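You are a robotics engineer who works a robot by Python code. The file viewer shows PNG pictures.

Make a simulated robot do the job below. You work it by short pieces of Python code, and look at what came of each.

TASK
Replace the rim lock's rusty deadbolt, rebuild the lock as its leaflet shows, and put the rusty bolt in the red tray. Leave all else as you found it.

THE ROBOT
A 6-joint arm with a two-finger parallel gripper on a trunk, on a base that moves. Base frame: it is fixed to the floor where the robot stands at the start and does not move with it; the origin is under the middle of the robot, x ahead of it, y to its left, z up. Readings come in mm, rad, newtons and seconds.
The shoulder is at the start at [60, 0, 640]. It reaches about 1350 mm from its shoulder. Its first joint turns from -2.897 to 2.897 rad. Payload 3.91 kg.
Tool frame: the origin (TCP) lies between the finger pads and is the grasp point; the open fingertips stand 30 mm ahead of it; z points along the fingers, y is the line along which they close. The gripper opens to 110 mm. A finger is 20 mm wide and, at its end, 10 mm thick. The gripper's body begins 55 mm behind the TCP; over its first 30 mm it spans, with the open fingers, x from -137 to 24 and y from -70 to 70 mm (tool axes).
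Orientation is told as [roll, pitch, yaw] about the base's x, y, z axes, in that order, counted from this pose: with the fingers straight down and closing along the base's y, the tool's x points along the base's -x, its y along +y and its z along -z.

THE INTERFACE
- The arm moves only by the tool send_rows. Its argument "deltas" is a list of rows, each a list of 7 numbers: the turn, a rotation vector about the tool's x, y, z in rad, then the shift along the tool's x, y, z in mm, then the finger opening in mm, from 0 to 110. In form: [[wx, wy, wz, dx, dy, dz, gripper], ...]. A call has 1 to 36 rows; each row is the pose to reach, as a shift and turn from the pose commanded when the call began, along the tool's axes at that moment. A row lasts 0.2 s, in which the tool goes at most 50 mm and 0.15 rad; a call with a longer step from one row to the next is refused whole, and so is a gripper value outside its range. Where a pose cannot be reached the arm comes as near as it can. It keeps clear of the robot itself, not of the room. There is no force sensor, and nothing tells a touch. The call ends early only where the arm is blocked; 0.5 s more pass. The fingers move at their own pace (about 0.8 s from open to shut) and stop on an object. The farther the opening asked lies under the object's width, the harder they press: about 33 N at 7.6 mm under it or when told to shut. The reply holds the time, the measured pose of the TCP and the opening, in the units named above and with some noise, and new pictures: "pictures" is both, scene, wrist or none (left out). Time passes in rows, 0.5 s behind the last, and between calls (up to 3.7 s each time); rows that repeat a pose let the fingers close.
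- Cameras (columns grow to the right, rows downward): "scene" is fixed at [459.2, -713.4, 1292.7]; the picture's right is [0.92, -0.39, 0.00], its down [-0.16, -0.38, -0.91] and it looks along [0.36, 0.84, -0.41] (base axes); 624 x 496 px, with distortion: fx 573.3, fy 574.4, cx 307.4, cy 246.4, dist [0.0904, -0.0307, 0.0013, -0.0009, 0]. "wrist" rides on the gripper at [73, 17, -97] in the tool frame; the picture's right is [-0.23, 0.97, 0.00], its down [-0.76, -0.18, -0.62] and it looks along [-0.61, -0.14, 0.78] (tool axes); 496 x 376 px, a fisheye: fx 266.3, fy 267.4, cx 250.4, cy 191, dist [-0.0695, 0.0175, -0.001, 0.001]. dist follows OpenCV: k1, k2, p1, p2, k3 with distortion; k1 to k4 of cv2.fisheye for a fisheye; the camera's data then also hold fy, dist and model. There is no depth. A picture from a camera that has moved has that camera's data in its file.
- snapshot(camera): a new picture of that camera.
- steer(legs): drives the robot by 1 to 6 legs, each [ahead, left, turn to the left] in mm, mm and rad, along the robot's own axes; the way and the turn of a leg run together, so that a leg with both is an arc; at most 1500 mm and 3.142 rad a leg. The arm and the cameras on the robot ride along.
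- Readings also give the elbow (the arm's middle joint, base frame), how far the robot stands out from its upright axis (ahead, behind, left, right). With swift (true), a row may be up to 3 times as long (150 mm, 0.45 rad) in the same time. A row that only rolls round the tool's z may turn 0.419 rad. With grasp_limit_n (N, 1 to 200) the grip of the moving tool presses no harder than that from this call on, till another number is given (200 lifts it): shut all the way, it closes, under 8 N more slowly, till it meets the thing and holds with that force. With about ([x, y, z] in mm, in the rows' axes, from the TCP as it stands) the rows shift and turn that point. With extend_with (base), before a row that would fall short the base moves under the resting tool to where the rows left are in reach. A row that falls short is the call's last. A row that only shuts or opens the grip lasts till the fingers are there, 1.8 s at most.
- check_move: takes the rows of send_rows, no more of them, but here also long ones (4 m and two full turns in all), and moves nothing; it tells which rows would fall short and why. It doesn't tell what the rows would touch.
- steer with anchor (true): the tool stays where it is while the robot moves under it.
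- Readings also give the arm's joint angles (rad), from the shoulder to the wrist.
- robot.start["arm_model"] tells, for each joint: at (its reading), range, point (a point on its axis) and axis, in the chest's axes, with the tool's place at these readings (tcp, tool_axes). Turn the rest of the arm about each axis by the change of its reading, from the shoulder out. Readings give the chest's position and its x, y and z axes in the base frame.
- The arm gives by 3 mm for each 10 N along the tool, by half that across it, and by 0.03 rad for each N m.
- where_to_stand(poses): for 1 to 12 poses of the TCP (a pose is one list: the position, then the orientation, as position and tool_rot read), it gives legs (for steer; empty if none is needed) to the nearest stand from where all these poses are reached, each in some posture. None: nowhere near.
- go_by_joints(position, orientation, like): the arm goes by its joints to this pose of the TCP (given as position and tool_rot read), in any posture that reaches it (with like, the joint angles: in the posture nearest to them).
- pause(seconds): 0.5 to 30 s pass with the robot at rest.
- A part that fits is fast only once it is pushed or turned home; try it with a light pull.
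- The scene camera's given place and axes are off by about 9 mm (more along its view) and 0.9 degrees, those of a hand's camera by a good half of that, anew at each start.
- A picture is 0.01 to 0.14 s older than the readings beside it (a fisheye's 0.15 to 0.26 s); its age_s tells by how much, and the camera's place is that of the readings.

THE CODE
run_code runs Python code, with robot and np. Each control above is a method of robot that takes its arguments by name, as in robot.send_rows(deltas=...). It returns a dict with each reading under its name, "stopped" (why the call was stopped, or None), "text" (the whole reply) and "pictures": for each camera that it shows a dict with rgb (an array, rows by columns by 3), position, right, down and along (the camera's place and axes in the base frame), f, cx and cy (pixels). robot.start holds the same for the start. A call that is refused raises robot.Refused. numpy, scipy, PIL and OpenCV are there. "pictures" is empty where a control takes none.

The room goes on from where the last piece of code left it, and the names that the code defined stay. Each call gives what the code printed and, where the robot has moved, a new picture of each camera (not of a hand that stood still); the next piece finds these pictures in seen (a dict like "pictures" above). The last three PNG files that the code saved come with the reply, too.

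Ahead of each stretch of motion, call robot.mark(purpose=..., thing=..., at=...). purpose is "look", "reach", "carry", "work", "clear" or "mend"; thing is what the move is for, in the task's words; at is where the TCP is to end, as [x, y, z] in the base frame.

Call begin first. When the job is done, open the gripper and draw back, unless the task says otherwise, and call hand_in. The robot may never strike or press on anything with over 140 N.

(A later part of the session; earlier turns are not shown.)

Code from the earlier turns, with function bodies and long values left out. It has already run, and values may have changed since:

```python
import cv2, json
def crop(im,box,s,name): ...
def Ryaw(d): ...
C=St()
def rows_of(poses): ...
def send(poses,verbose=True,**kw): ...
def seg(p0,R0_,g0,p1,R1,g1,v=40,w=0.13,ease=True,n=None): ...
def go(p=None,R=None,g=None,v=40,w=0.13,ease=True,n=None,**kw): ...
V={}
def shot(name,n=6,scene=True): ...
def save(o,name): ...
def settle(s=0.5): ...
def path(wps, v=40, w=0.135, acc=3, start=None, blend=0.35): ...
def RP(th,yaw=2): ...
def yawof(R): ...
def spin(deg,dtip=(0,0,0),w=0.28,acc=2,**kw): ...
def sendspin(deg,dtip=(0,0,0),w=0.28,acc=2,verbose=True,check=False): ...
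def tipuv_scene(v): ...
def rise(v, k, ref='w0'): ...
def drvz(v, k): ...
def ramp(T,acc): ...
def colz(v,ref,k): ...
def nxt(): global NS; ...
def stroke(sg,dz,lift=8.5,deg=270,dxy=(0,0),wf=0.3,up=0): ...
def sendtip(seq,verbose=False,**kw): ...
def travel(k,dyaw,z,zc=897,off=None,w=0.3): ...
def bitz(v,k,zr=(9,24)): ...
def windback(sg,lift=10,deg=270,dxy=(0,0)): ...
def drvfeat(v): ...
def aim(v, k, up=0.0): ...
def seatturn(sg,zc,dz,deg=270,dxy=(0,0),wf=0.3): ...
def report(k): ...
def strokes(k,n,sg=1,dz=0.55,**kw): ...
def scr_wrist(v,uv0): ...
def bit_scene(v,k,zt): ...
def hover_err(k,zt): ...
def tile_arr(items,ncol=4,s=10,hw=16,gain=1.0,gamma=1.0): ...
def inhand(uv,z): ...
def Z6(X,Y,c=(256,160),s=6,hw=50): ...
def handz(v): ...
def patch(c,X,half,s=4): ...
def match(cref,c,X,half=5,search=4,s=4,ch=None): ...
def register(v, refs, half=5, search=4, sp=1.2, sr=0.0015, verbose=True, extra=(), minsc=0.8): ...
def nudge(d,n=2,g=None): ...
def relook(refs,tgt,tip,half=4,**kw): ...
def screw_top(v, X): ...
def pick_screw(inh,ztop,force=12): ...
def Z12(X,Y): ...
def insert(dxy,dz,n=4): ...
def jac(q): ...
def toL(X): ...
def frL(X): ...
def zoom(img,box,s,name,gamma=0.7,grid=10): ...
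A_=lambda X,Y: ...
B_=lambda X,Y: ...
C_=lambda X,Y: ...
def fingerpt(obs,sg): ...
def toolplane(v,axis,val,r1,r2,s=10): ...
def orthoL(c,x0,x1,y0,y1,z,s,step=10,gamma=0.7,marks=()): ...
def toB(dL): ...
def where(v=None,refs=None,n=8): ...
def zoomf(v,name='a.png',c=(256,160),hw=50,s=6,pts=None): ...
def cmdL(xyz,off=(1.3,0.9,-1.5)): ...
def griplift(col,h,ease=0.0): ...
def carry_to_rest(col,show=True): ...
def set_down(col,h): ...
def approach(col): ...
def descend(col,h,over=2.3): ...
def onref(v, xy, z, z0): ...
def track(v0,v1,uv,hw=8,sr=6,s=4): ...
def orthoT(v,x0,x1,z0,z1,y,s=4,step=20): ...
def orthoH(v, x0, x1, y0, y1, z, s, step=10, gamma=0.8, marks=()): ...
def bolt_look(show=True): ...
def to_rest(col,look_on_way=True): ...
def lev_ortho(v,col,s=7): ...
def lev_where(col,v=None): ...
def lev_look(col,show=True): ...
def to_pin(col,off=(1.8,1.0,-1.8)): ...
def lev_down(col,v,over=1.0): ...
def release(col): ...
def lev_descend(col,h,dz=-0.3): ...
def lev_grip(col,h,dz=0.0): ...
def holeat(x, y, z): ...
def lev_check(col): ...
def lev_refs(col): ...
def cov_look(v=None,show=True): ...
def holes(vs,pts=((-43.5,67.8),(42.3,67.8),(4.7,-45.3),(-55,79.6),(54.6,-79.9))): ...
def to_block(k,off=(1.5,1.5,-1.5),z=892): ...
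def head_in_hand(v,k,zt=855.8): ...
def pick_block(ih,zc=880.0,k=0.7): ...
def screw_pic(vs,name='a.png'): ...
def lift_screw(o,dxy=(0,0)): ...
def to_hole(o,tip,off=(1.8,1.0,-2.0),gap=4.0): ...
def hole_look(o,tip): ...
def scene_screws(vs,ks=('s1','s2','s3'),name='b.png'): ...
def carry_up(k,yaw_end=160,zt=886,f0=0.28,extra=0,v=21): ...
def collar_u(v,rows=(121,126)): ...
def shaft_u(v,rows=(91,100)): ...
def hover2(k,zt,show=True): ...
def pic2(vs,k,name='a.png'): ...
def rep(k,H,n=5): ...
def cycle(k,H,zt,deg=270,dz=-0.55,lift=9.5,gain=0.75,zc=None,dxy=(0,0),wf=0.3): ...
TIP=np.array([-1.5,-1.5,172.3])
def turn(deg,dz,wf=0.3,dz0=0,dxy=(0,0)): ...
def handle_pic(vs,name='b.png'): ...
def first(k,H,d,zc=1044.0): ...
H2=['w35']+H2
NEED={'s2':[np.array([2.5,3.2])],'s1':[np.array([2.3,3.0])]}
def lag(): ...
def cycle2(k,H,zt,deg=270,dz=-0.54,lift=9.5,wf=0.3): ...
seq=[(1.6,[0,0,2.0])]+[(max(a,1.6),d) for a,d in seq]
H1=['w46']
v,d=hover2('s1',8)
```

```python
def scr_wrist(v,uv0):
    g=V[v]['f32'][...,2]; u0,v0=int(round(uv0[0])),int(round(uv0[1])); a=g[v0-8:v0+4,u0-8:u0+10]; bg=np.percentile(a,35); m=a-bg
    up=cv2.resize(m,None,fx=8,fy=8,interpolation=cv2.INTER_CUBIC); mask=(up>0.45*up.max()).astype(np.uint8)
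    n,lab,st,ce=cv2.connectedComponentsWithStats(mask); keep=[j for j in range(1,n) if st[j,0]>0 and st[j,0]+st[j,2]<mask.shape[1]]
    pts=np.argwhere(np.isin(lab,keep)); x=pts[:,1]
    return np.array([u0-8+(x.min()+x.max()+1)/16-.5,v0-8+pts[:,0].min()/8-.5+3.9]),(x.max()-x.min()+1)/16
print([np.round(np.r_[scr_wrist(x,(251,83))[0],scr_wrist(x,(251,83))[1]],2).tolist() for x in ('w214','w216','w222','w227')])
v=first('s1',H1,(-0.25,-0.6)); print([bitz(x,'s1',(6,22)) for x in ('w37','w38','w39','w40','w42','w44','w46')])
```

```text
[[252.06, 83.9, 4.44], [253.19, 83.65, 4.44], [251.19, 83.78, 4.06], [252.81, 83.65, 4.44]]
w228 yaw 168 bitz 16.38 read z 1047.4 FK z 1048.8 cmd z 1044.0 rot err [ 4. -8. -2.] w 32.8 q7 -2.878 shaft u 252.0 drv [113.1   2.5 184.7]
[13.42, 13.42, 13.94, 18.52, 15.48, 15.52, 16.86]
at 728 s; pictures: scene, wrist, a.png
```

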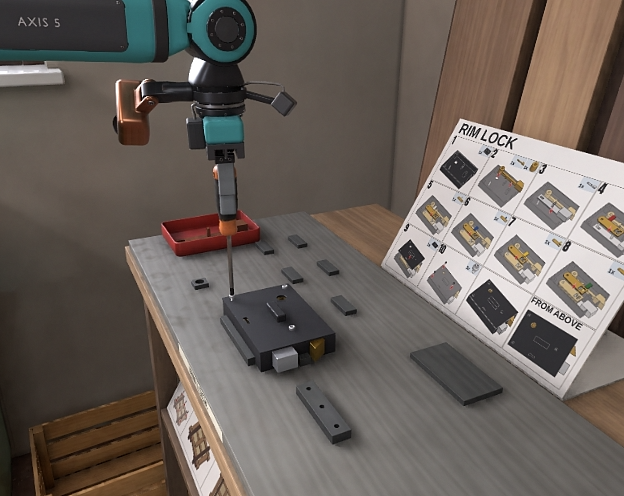

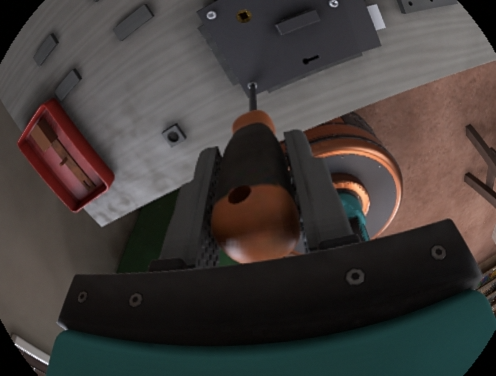

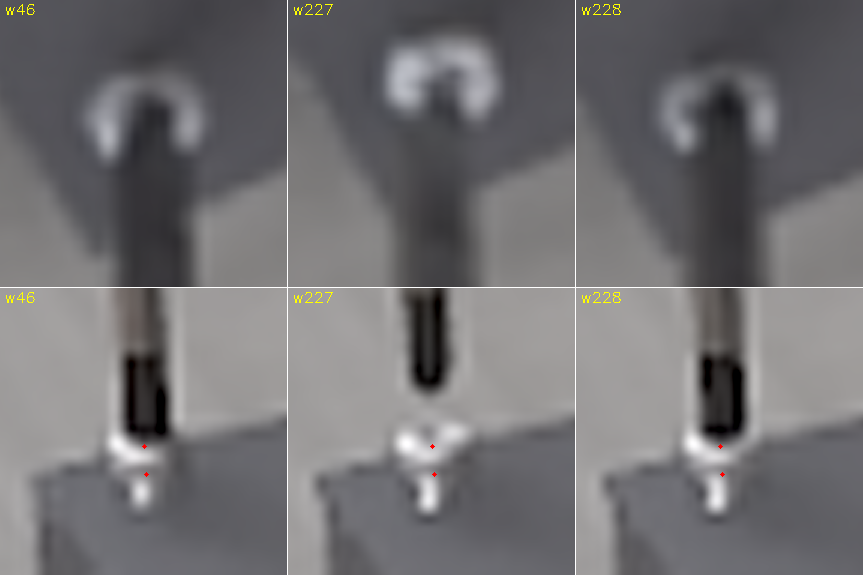

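```python
NEED['s1']=[np.array([2.0,1.9])]
turn(270,-0.55); v=rep('s1',H1)
for i in range(2):
    ok=cycle2('s1',H1,8-0.55*(i+1))
    if abs(yawof(C.R)+102)>5 or lag()>8: break
```

```text
w229 yaw -102 bitz 17.44 read z 1048.3 FK z 1047.0 cmd z 1043.4 rot err [-2.  4.  4.] w 32.8 q7 1.836 shaft u 253.0 drv [112.5   1.8 184.6]
w230 yaw 168 q7 -2.878 shaft u 252.12 screw uv [251.69  84.03] es 0.19 move [0.   0.36] rise 2.09 bitz 22.64 read [ 665.2   32.5 1055.1] cmd tip-PT [2.   1.9  6.55] drv [113.1   2.5 184.7]
w231 yaw -102 bitz 16.74 read z 1046.9 FK z 1047.3 cmd z 1042.9 rot err [-6. -1. -3.] w 32.8 q7 1.845 shaft u 252.7 drv [112.5   1.8 184.7]
w232 yaw 168 q7 -2.873 shaft u 252.11 screw uv [250.81  83.15] es -0.4 move [1.06 0.85] rise 1.66 bitz 22.06 read [ 664.9   33.1 1053.5] cmd tip-PT [2.   2.08 6.01] drv [113.1   2.4 184.8]
w233 yaw -102 bitz 15.58 read z 1045.9 FK z 1045.6 cmd z 1042.4 rot err [-4. -3.  3.] w 32.8 q7 1.838 shaft u 253.2 drv [112.5   1.8 184.7]
at 751 s; pictures: scene, wrist, a.png
```

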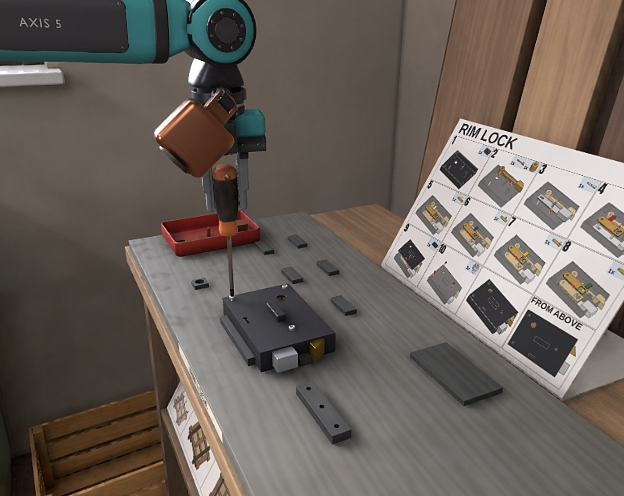

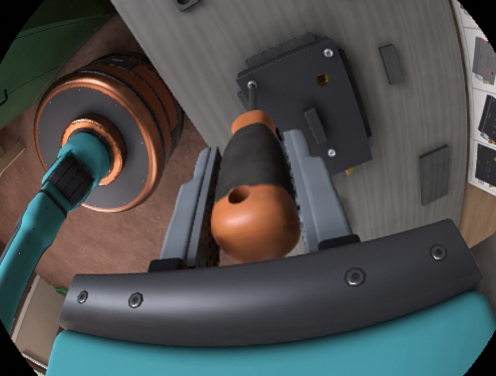

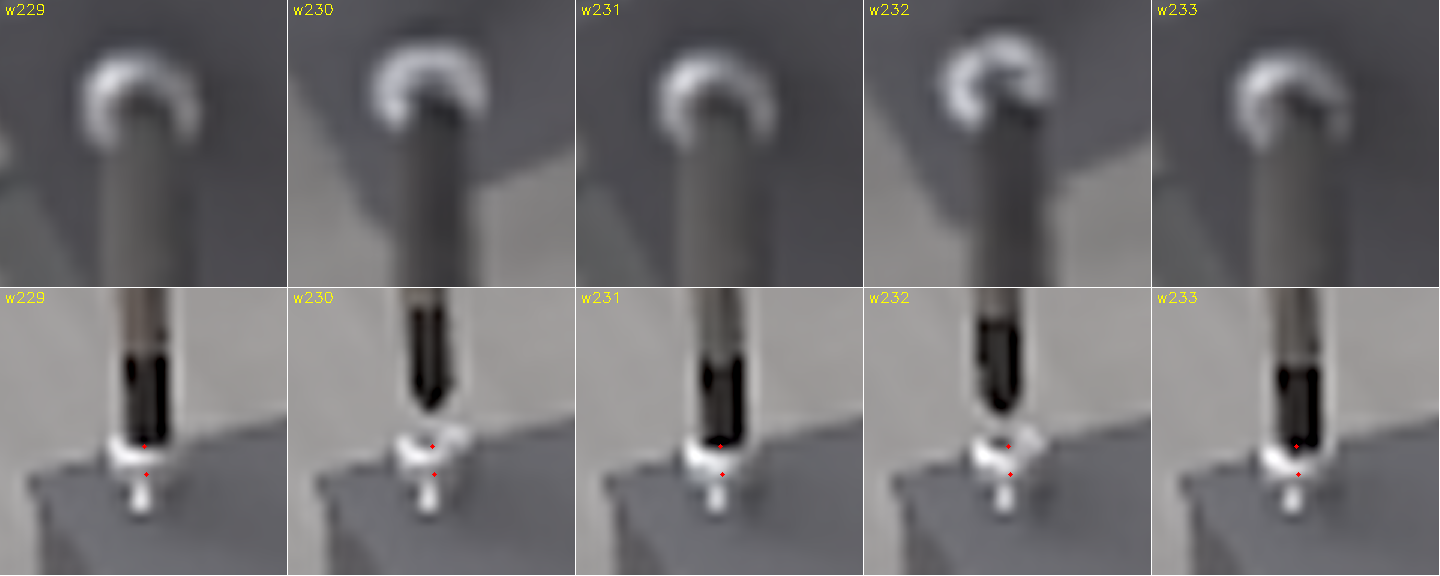

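```python
for i in range(3):
    ok=cycle2('s1',H1,6.4-0.55*i)
    if abs(yawof(C.R)+102)>5 or lag()>8: break
```

```text
w234 yaw 168 q7 -2.871 shaft u 252.13 screw uv [251.69  84.03] es 0.31 move [-0.17  0.44] rise 1.65 bitz 21.8 read [ 665.2   33.  1051.9] cmd tip-PT [2.36 2.36 5.47] drv [113.1   2.4 184.7]
w235 yaw -102 bitz 16.4 read z 1044.4 FK z 1045.7 cmd z 1041.8 rot err [-2.  2.  1.] w 32.8 q7 1.84 shaft u 253.1 drv [112.6   1.8 184.7]
w236 yaw 168 q7 -2.878 shaft u 251.98 screw uv [250.62  83.03] es -0.59 move [1.38 0.92] rise 1.02 bitz 20.66 read [ 665.1   32.6 1052.1] cmd tip-PT [2.31 2.47 4.93] drv [113.2   2.4 184.7]
w237 yaw -102 bitz 15.8 read z 1044.2 FK z 1045.4 cmd z 1041.3 rot err [-7. -1.  2.] w 32.8 q7 1.84 shaft u 253.4 drv [112.5   1.9 184.8]
w238 yaw 168 q7 -2.875 shaft u 252.14 screw uv [251.5  83.9] es 0.37 move [-0.19  0.67] rise 2.54 bitz 21.12 read [ 664.5   32.5 1052.2] cmd tip-PT [2.59 2.66 4.39] drv [113.2   2.4 184.7]
w239 yaw -102 bitz 14.58 read z 1043.5 FK z 1044.9 cmd z 1040.8 rot err [-5. 10.  2.] w 32.8 q7 1.84 shaft u 253.8 drv [112.6   1.9 184.7]
at 779 s; pictures: scene, wrist, a.png
```

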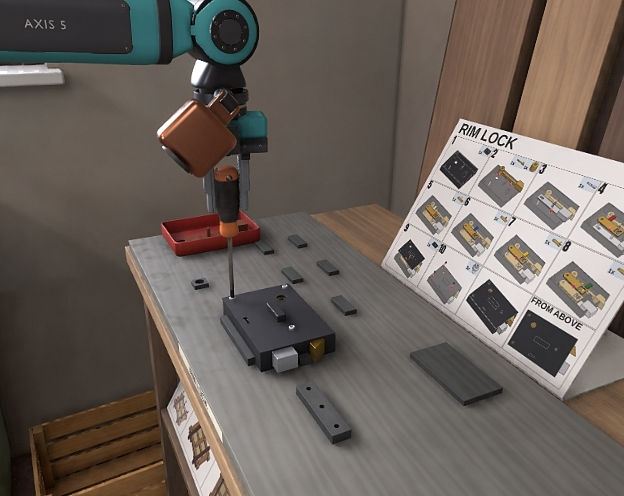

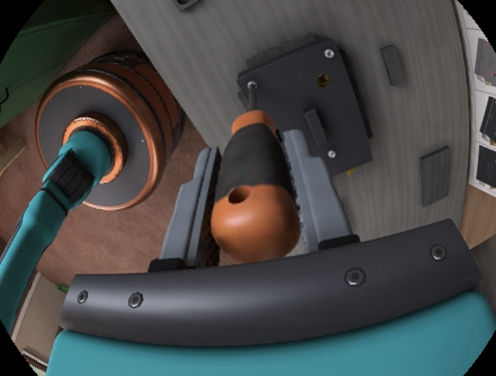

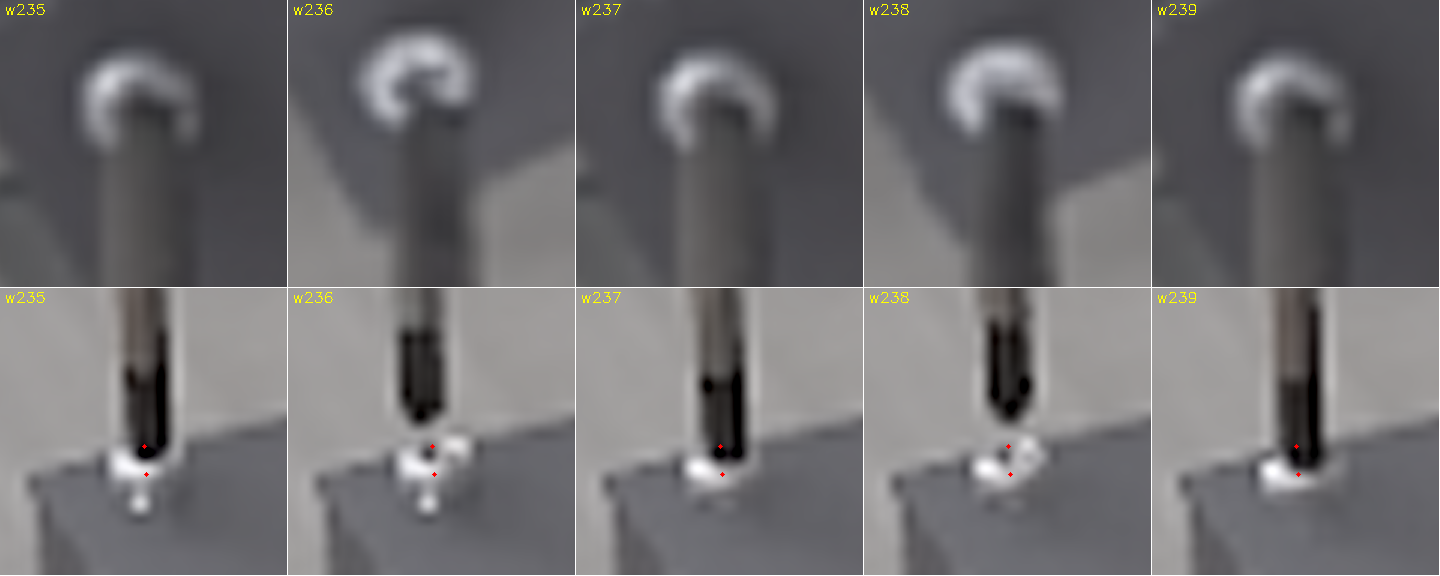

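```python
cycle2('s1',H1,4.8,dz=-0.45,wf=0.25); print(lag())
```

```text
w240 yaw 168 q7 -2.871 shaft u 252.21 screw uv [252.31  84.03] es 0.3 move [-0.33 -0.2 ] rise 1.56 bitz 20.34 read [ 665.9   33.8 1051.3] cmd tip-PT [2.56 2.77 3.85] drv [113.4   2.6 184.7]
w241 yaw -102 bitz 13.98 read z 1043.5 FK z 1044.1 cmd z 1040.3 rot err [-2.  5. 18.] w 32.8 q7 1.822 shaft u 253.5 drv [112.8   1.9 184.6]
18.229799042524817
at 789 s; pictures: scene, wrist, a.png
```

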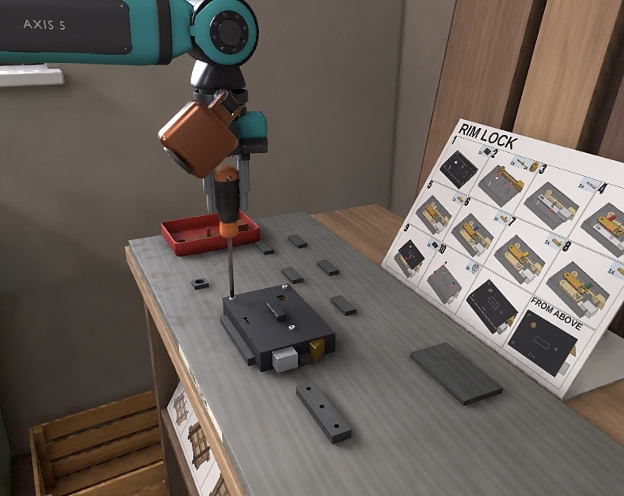

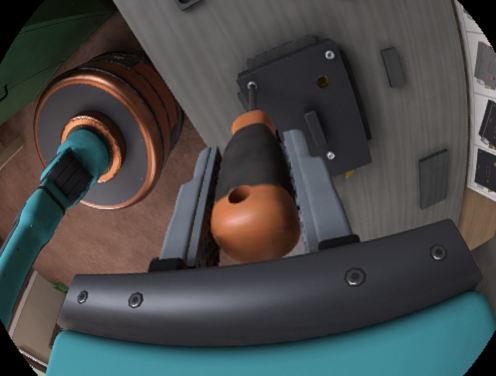

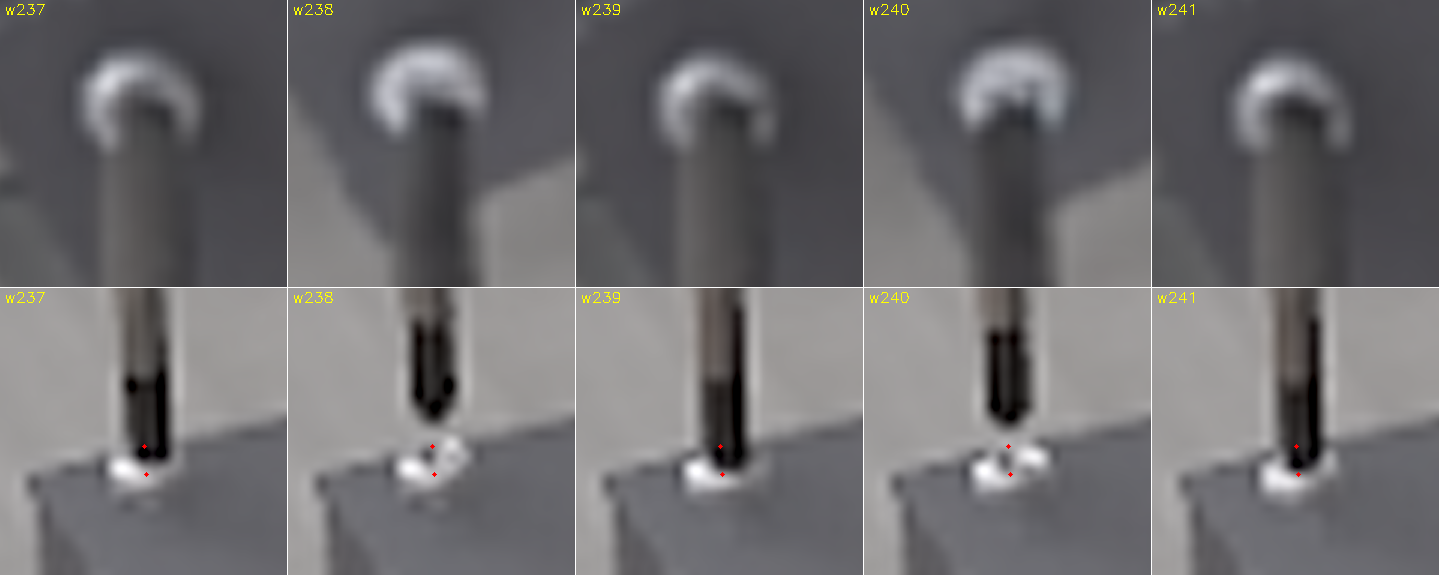

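```python
turn(42,-0.05,wf=0.17); v=rep('s1',H1); print(1.840+np.radians(42)-V[v]['q'][6])
```

```text
w242 yaw -144 bitz 13.32 read z 1044.3 FK z 1043.5 cmd z 1040.3 rot err [-3.  2. 17.] w 32.8 q7 2.553 shaft u 253.4 drv [113.2   2.1 185. ]
0.020038285837618464
at 792 s; pictures: scene, wrist, a.png
```

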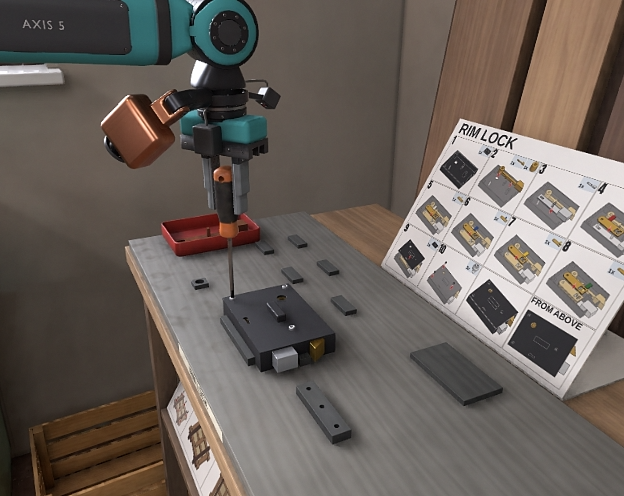

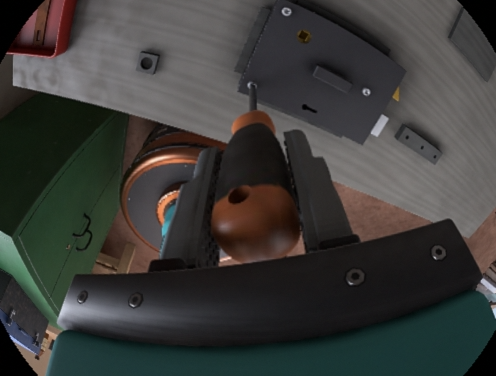

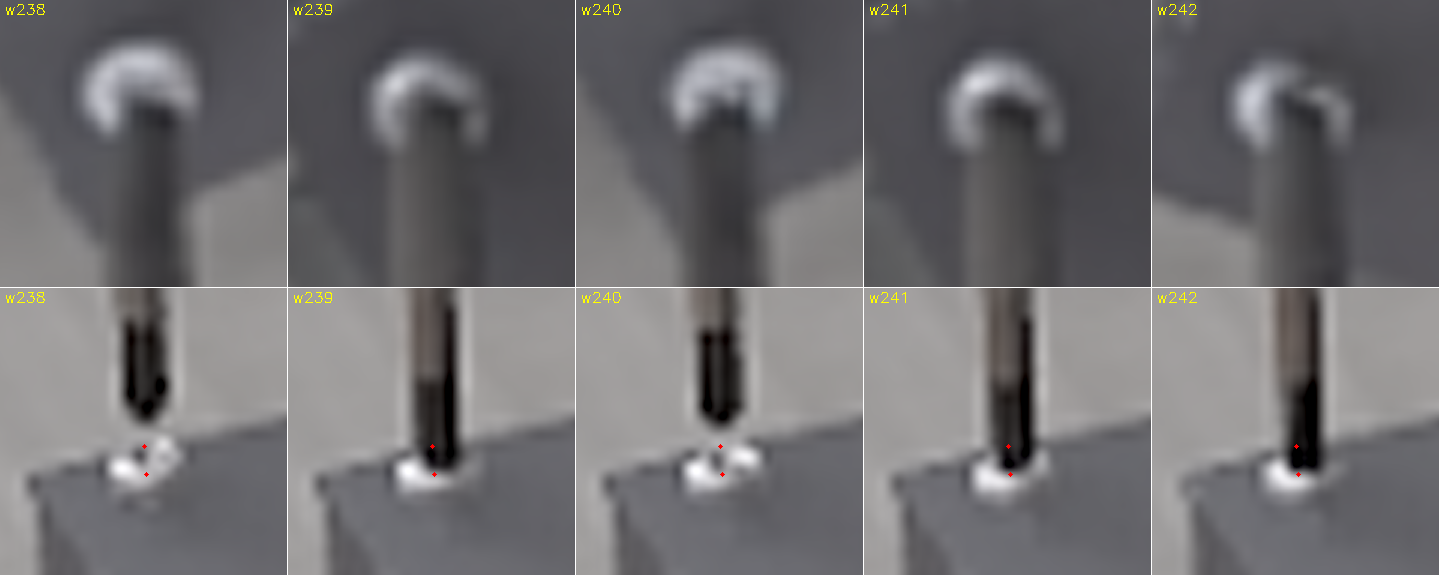

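```python
import inspect
print(C.p, C.g, np.round(C.R,3))
print({k:(v if not isinstance(v,(dict,)) else '...') for k,v in C.last.items() if k not in ('text','pictures')})
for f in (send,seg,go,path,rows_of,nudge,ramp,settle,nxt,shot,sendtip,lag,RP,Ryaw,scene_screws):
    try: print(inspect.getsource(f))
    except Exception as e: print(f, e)
```

```text
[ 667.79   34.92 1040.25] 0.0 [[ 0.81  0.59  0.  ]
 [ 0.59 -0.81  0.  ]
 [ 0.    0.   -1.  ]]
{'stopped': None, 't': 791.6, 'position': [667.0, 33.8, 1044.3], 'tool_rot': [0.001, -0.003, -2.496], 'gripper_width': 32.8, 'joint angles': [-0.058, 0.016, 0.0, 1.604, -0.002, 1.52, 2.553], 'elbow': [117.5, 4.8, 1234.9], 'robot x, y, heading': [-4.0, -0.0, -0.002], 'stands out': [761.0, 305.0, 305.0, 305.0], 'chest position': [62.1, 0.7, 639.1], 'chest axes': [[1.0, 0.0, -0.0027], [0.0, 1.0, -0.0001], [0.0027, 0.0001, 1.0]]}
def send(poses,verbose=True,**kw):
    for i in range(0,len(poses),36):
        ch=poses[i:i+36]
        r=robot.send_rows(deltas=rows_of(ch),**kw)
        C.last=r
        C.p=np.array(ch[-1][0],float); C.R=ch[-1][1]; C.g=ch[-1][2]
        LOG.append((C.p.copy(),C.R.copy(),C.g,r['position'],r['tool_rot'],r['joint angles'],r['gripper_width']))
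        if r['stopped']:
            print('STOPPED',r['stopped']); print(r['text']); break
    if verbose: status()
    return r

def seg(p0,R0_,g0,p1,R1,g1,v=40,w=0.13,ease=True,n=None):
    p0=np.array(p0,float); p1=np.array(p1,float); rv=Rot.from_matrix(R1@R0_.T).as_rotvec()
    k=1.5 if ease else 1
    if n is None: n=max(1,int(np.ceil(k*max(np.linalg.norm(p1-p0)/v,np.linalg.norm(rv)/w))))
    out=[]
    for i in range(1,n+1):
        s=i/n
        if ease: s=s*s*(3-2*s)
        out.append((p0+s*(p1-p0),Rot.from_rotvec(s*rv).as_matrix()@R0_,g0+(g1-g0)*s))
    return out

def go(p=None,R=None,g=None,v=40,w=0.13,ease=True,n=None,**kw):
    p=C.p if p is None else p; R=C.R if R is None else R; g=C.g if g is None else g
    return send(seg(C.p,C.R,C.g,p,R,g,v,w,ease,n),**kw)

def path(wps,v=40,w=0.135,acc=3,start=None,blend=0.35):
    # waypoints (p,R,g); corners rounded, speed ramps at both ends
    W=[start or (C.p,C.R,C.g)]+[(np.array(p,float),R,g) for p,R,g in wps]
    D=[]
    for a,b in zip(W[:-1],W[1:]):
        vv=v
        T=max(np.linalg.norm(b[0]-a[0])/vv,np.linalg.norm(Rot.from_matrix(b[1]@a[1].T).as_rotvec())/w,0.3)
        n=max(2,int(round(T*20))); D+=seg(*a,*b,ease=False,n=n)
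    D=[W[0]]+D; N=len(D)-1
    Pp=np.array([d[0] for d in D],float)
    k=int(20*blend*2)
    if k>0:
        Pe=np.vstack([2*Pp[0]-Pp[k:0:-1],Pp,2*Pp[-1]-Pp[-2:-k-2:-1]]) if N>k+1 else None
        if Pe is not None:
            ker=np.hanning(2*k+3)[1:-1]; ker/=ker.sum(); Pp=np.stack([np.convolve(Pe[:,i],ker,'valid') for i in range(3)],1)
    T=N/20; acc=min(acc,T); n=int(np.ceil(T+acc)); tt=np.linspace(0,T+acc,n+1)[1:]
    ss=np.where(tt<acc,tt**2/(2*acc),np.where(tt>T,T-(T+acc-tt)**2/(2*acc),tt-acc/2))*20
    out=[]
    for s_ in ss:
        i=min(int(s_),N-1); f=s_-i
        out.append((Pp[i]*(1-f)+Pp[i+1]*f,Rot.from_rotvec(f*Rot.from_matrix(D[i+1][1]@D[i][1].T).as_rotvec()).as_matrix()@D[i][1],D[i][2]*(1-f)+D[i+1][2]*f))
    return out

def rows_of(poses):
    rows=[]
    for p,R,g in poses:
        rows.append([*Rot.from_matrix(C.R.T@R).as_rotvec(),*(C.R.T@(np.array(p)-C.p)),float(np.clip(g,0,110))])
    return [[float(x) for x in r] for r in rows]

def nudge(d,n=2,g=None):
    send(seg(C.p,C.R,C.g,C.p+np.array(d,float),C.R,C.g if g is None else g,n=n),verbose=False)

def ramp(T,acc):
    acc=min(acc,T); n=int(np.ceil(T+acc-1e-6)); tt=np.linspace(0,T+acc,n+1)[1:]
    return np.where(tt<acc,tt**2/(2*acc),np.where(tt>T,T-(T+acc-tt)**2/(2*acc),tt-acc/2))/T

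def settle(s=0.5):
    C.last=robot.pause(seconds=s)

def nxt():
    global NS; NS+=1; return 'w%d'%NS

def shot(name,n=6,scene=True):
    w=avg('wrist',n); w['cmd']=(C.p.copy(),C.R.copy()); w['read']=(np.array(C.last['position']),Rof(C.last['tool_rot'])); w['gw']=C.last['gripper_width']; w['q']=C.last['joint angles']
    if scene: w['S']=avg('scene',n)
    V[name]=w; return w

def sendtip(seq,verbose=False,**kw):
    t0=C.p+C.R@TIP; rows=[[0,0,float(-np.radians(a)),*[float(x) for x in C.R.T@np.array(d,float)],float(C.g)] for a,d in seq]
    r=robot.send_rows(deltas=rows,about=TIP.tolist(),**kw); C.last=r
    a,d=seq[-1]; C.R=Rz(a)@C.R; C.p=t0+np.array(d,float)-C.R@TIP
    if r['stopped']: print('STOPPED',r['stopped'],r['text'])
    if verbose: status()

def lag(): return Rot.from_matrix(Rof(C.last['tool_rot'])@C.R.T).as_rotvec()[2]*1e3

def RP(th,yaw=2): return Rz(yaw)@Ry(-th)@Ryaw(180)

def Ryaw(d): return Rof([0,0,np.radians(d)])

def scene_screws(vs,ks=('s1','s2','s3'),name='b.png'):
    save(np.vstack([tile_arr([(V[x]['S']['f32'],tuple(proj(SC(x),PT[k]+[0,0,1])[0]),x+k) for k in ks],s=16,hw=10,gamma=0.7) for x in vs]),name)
at 792 s; pictures: none, as the robot has not moved
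```

```python
print(lag())
robot.mark(purpose='clear',thing='screwdriver out of the last screw',at=[float(C.p[0]),float(C.p[1]),1062.0])
sendtip([(0.8,(0,0,0.5)),(1.3,(0,0,2.5)),(1.3,(0,0,5)),(1.3,(0,0,9)),(1.3,(0,0,15)),(1.3,(0,0,20)),(1.3,(0,0,22))],verbose=True)
settle()
v=nxt(); shot(v); print(v)
scene_screws(('w0',v))
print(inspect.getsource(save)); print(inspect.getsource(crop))
save(V[v]['f32'],'a.png')
```

```text
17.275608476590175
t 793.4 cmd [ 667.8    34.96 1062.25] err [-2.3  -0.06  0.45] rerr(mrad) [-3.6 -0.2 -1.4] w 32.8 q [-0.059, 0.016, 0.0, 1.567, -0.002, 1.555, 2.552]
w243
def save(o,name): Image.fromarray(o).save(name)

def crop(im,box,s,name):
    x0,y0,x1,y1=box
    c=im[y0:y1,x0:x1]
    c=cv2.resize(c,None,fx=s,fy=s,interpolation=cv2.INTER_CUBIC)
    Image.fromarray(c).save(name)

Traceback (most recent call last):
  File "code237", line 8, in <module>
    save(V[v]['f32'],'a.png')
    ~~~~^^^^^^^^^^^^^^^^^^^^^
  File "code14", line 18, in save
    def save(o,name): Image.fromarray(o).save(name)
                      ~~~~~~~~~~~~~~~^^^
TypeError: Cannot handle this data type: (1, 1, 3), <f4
at 794 s; pictures: scene, wrist, b.png
```

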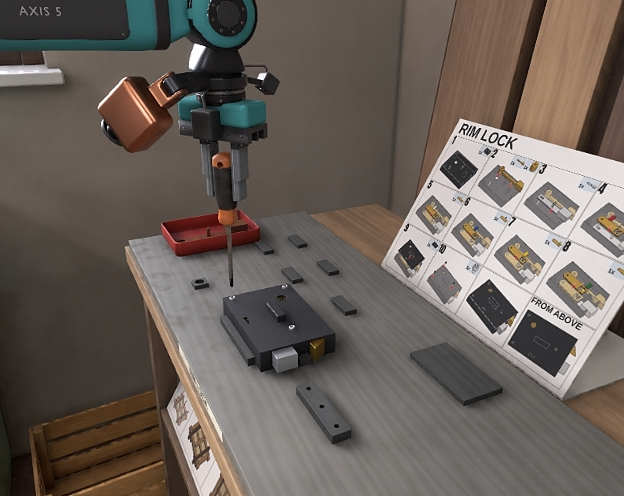

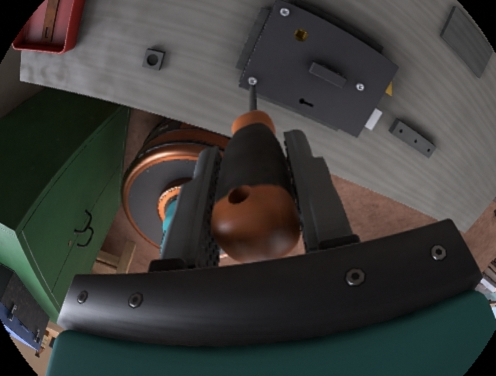

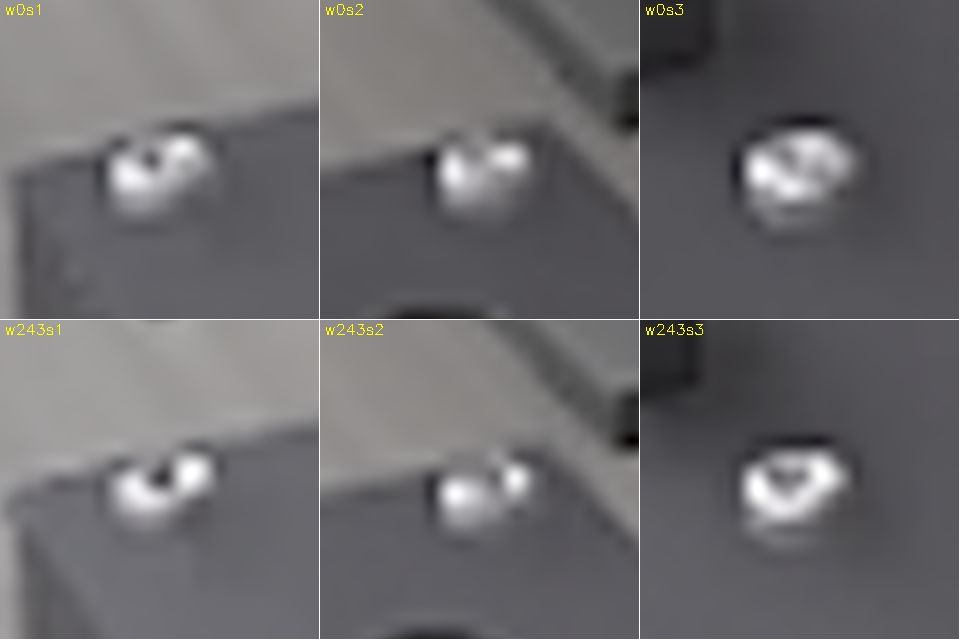

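```python
def u8(a): 
    a=np.asarray(a); 
    return np.clip(a*(255 if a.max()<=1.5 else 1),0,255).astype(np.uint8)
S0=u8(V['w0']['S']['f32']); S1=u8(V['w243']['S']['f32'])
crop(S1,(375,110,624,410),4,'a.png')
im=np.vstack([cv2.resize(S0[200:470,120:520],None,fx=2.4,fy=2.4,interpolation=cv2.INTER_CUBIC),cv2.resize(S1[200:470,120:520],None,fx=2.4,fy=2.4,interpolation=cv2.INTER_CUBIC)])
save(im,'b.png')
for k in ('w5','w6','w7','w8','w9','w47','w48','w49','w50','w51'):
    if k in V: print(k,np.round(V[k]['cmd'][0],1),np.round(V[k]['read'][0],1),V[k]['gw'],V[k]['q'])
```

```text
w5 [ 873. -368.  869.] [ 871.6 -368.   870.6] 32.6 [0.426, 0.531, 0.0, 1.21, 0.0, 1.4, -0.442]
w6 [ 634. -335.  895.] [ 633.1 -335.6  896.1] 32.6 [0.531, 0.131, 0.0, 1.74, -0.002, 1.265, 2.578]
w7 [ 635.  -335.   869.7] [ 633.7 -335.3  870.1] 64.0 [0.529, 0.143, 0.0, 1.773, 0.0, 1.223, 2.578]
w8 [ 596. -336.  858.] [ 595.9 -335.6  858.3] 59.8 [0.806, 0.023, 0.0, 2.347, 2.107, 1.044, 0.646]
w9 [ 616.9 -335.7  854.8] [ 614.6 -335.   855.9] 33.1 [0.773, 0.047, 0.0, 2.327, 2.143, 1.03, 0.628]
w47 [ 667.7   35.1 1054.4] [ 666.4   35.6 1056.1] 32.7 [-0.058, 0.014, 0.0, 1.585, 0.0, 1.538, 2.902]
w48 [ 615.9 -335.7  863.8] [ 615.  -337.8  864.8] 32.7 [0.778, 0.035, 0.0, 2.316, 2.119, 1.018, 0.651]
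w49 [ 616.9 -335.7  855.1] [ 617.  -337.6  855.7] 53.6 [0.777, 0.051, 0.0, 2.321, 2.135, 1.031, 0.627]
w50 [716. -78. 922.] [714.2 -77.5 923.6] 22.4 [0.117, 0.113, 0.0, 1.709, -0.002, 1.314, 1.415]
w51 [717.2 -80.  899.3] [716.6 -79.9 900.6] 18.3 [0.122, 0.126, 0.0, 1.737, 0.002, 1.278, 1.408]
at 794 s; pictures: a.png, b.png
```

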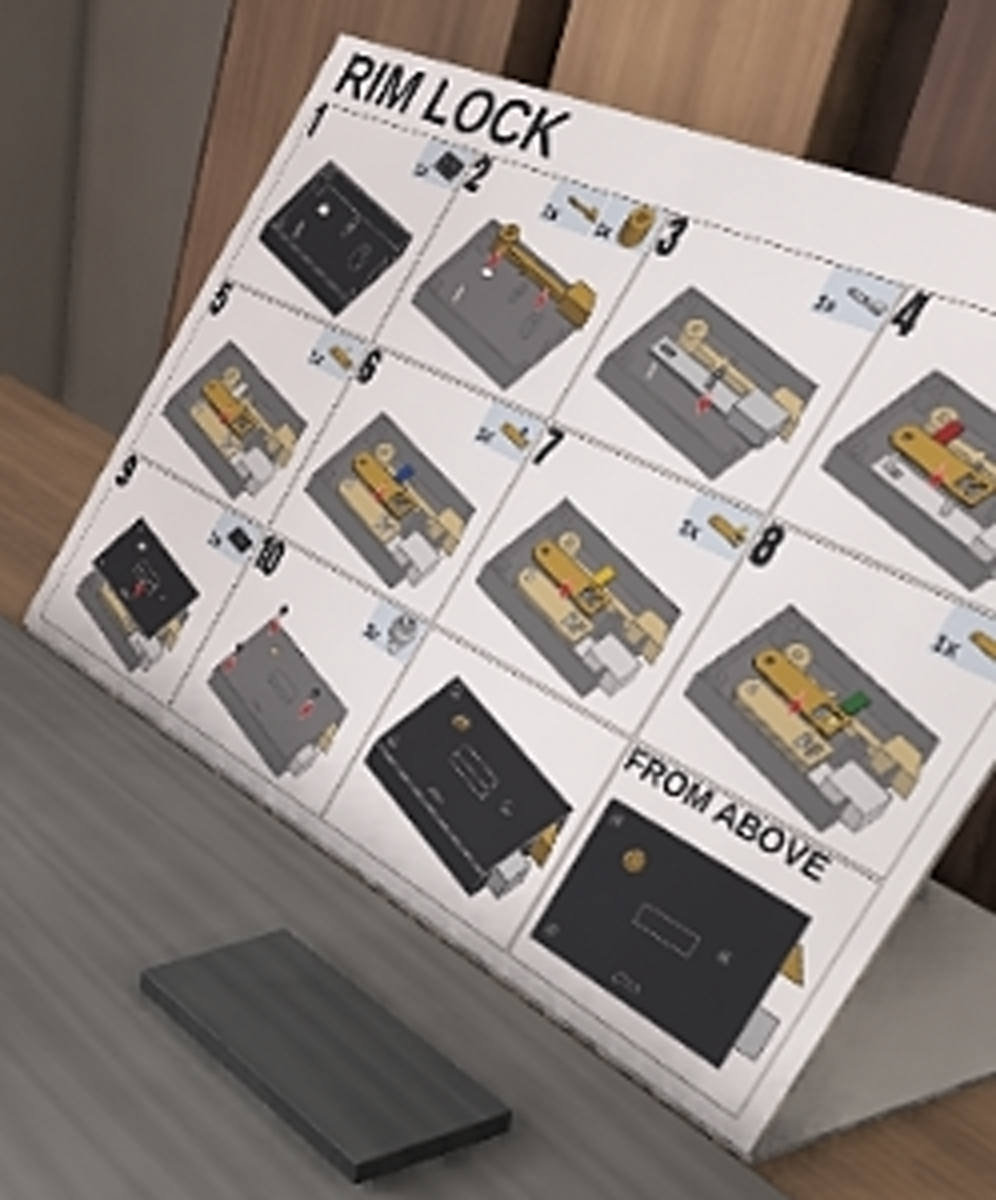

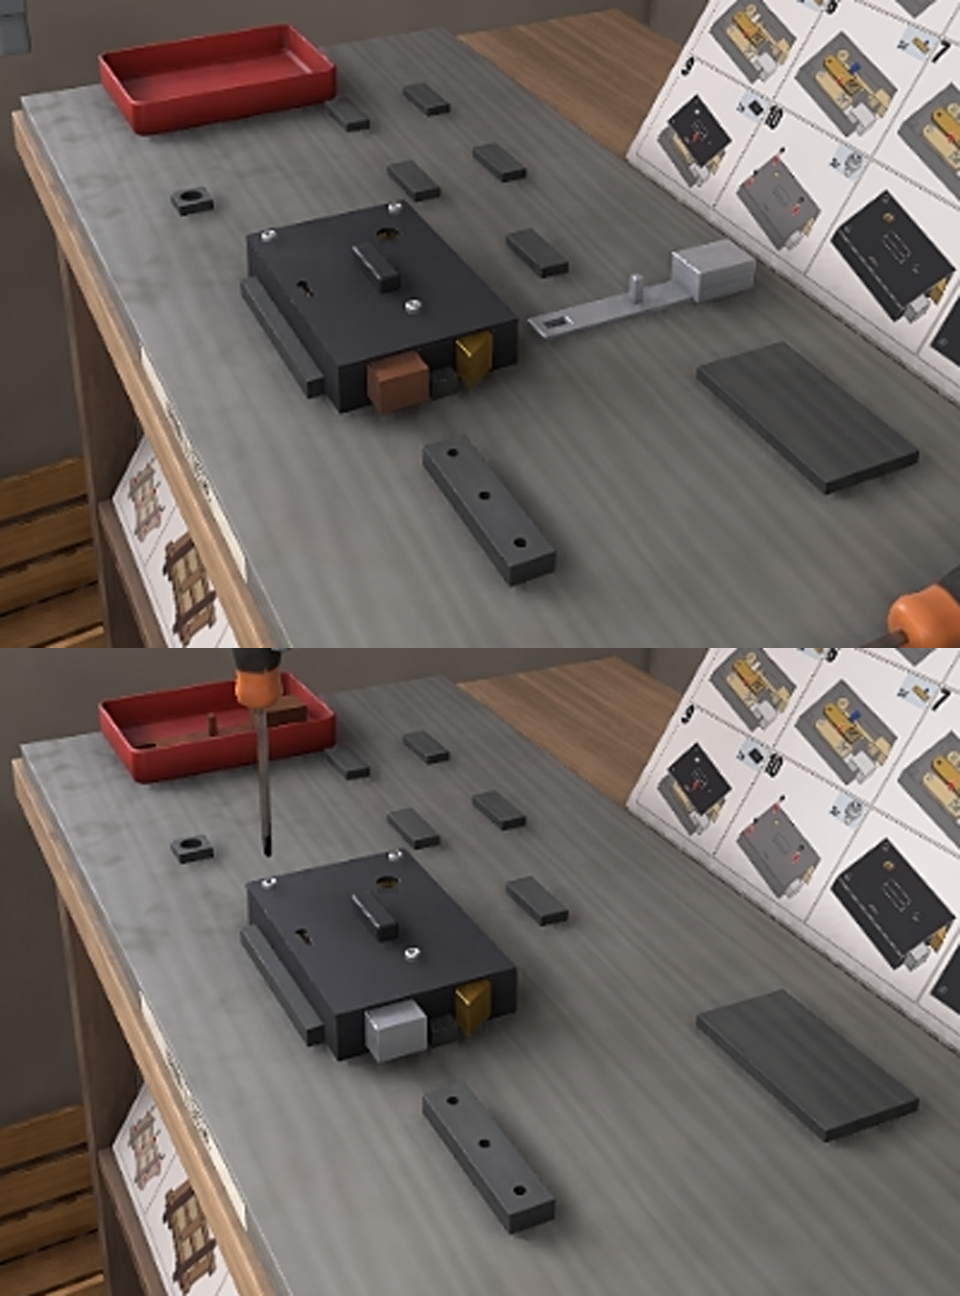

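```python
wps=[((680,-60,1072),RP(6,24),0),((675,-160,1058),RP(24,12),0),((628,-270,988),RP(55,6),0),((612,-335.7,900),RP(84),0),((615.9,-335.7,864.5),RP(87),0)]
P=path(wps,v=36,w=0.12,acc=3)
print(len(P))
for p,R,g in P: print(np.round(p), np.round(p+R@TIP))
r=robot.check_move(deltas=rows_of(P)); print(r['text'])
save(np.hstack([u8(V[k]['f32']) for k in ('w48','w243')]),'a.png')
```

```text
19
[ 669.   29. 1063.] [667.  30. 891.]
[ 671.   12. 1065.] [673.  14. 892.]
[ 674.  -17. 1068.] [681. -12. 895.]
[ 679.  -52. 1071.] [692. -44. 899.]
[ 679.  -84. 1069.] [706. -73. 899.]
[ 677. -115. 1064.] [ 721. -101.  898.]
[ 676. -146. 1060.] [ 736. -131.  899.]
[ 669. -173. 1050.] [ 746. -157.  896.]
[ 659. -197. 1035.] [ 754. -179.  892.]
[ 649. -220. 1020.] [ 760. -203.  889.]
[ 639. -244. 1005.] [ 764. -226.  887.]
[ 630. -267.  990.] [ 768. -250.  887.]
[ 625. -283.  970.] [ 774. -268.  885.]
[ 621. -298.  950.] [ 779. -285.  883.]
[ 617. -314.  930.] [ 782. -303.  881.]
[ 614. -329.  909.] [ 783. -320.  881.]
[ 613. -336.  887.] [ 785. -328.  871.]
[ 615. -336.  870.] [ 787. -328.  858.]
[ 616. -336.  864.] [ 788. -328.  854.]
every row is in reach
at 794 s; pictures: scene, wrist, a.png
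```

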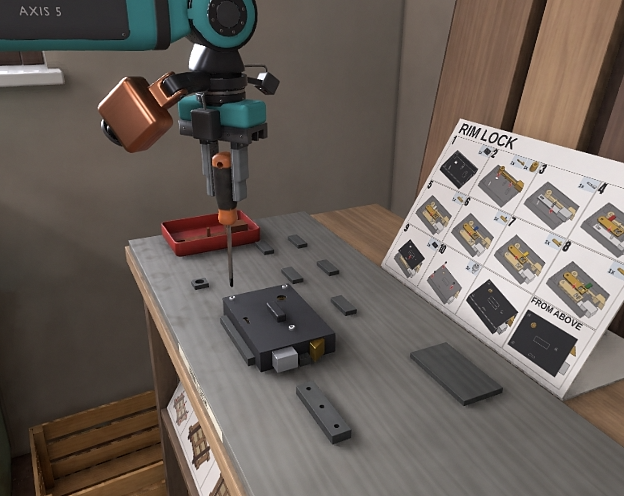

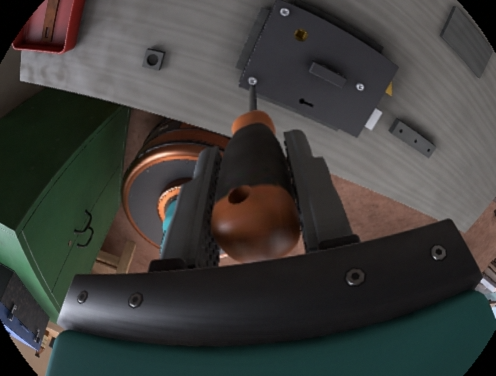

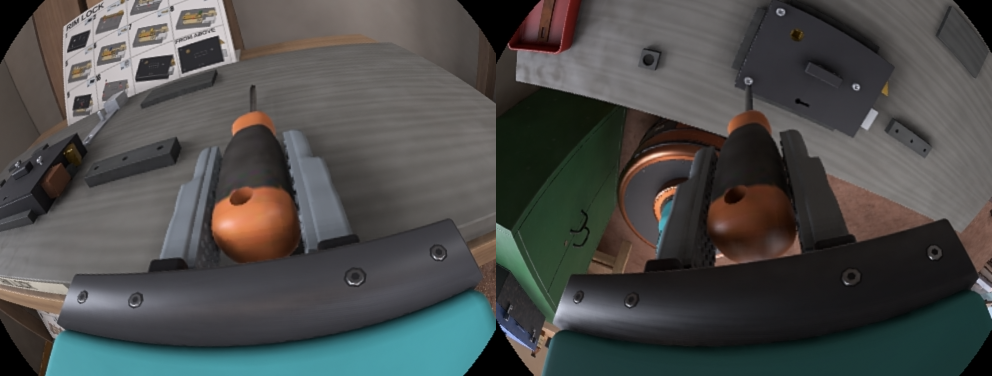

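```python
print(drvfeat('w48'),drvfeat('w243'))
robot.mark(purpose='carry',thing='screwdriver back to the bench',at=[616.9,-335.7,855.1])
send(P,verbose=True)
v=nxt(); shot(v); print(v)
save(np.hstack([u8(V[k]['f32']) for k in ('w48',v)]),'a.png')
```

```text
(np.float64(113.66187605261803), np.float64(1.9274120926856995), np.float32(187.13641)) (np.float64(113.27251218259335), np.float64(2.0188890993595123), np.float32(185.00024))
t 798.5 cmd [ 615.9 -335.7  864.5] err [-1.4 -2.1  2.5] rerr(mrad) [0.7 6.5 1.7] w 32.8 q [0.778, 0.033, 0.0, 2.314, 2.117, 1.016, 0.656]
w244
at 799 s; pictures: scene, wrist, a.png
```

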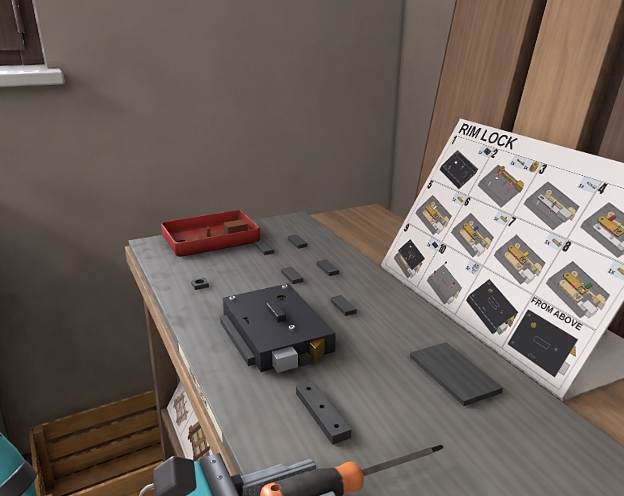

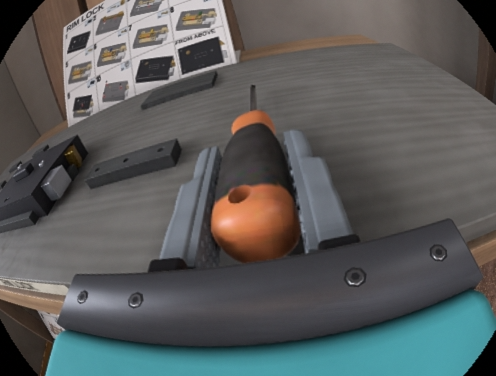

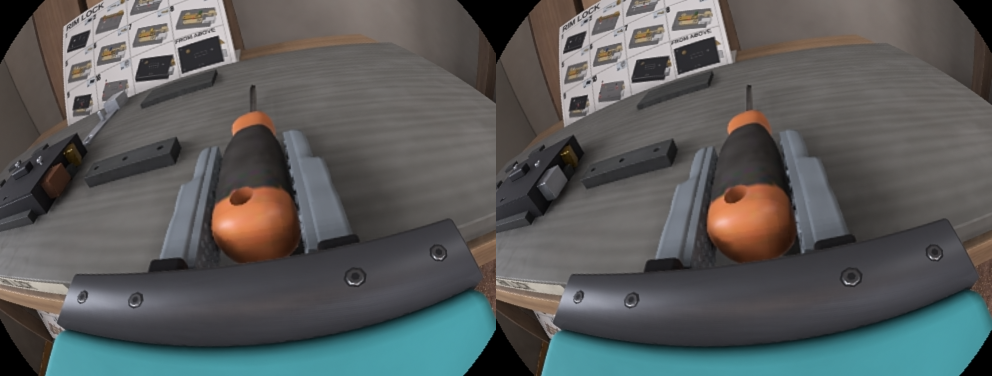

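```python
go((616.9,-336.0,855.0),n=3,verbose=True)
send([(C.p,C.R,40),(C.p,C.R,52),(C.p,C.R,62)],verbose=True)
v=nxt(); shot(v); print(v)
save(np.hstack([u8(V[k]['f32']) for k in ('w49',v)]),'a.png')
save(np.vstack([np.hstack([u8(V[k]['f32']) for k in ('w6','w7')]),np.hstack([u8(V[k]['f32']) for k in ('w8','w5')])]),'b.png')
```

```text
t 799.6 cmd [ 616.9 -336.   855. ] err [-1.8  0.6  2.9] rerr(mrad) [ 0.6  6.5 -0.3] w 32.8 q [0.777, 0.047, 0.0, 2.321, 2.129, 1.025, 0.634]
t 800.7 cmd [ 616.9 -336.   855. ] err [-0.2 -1.1  1.7] rerr(mrad) [-0.4  0.4  1.7] w 61.9 q [0.777, 0.049, 0.0, 2.321, 2.135, 1.03, 0.628]
w245
at 801 s; pictures: scene, wrist, a.png, b.png
```

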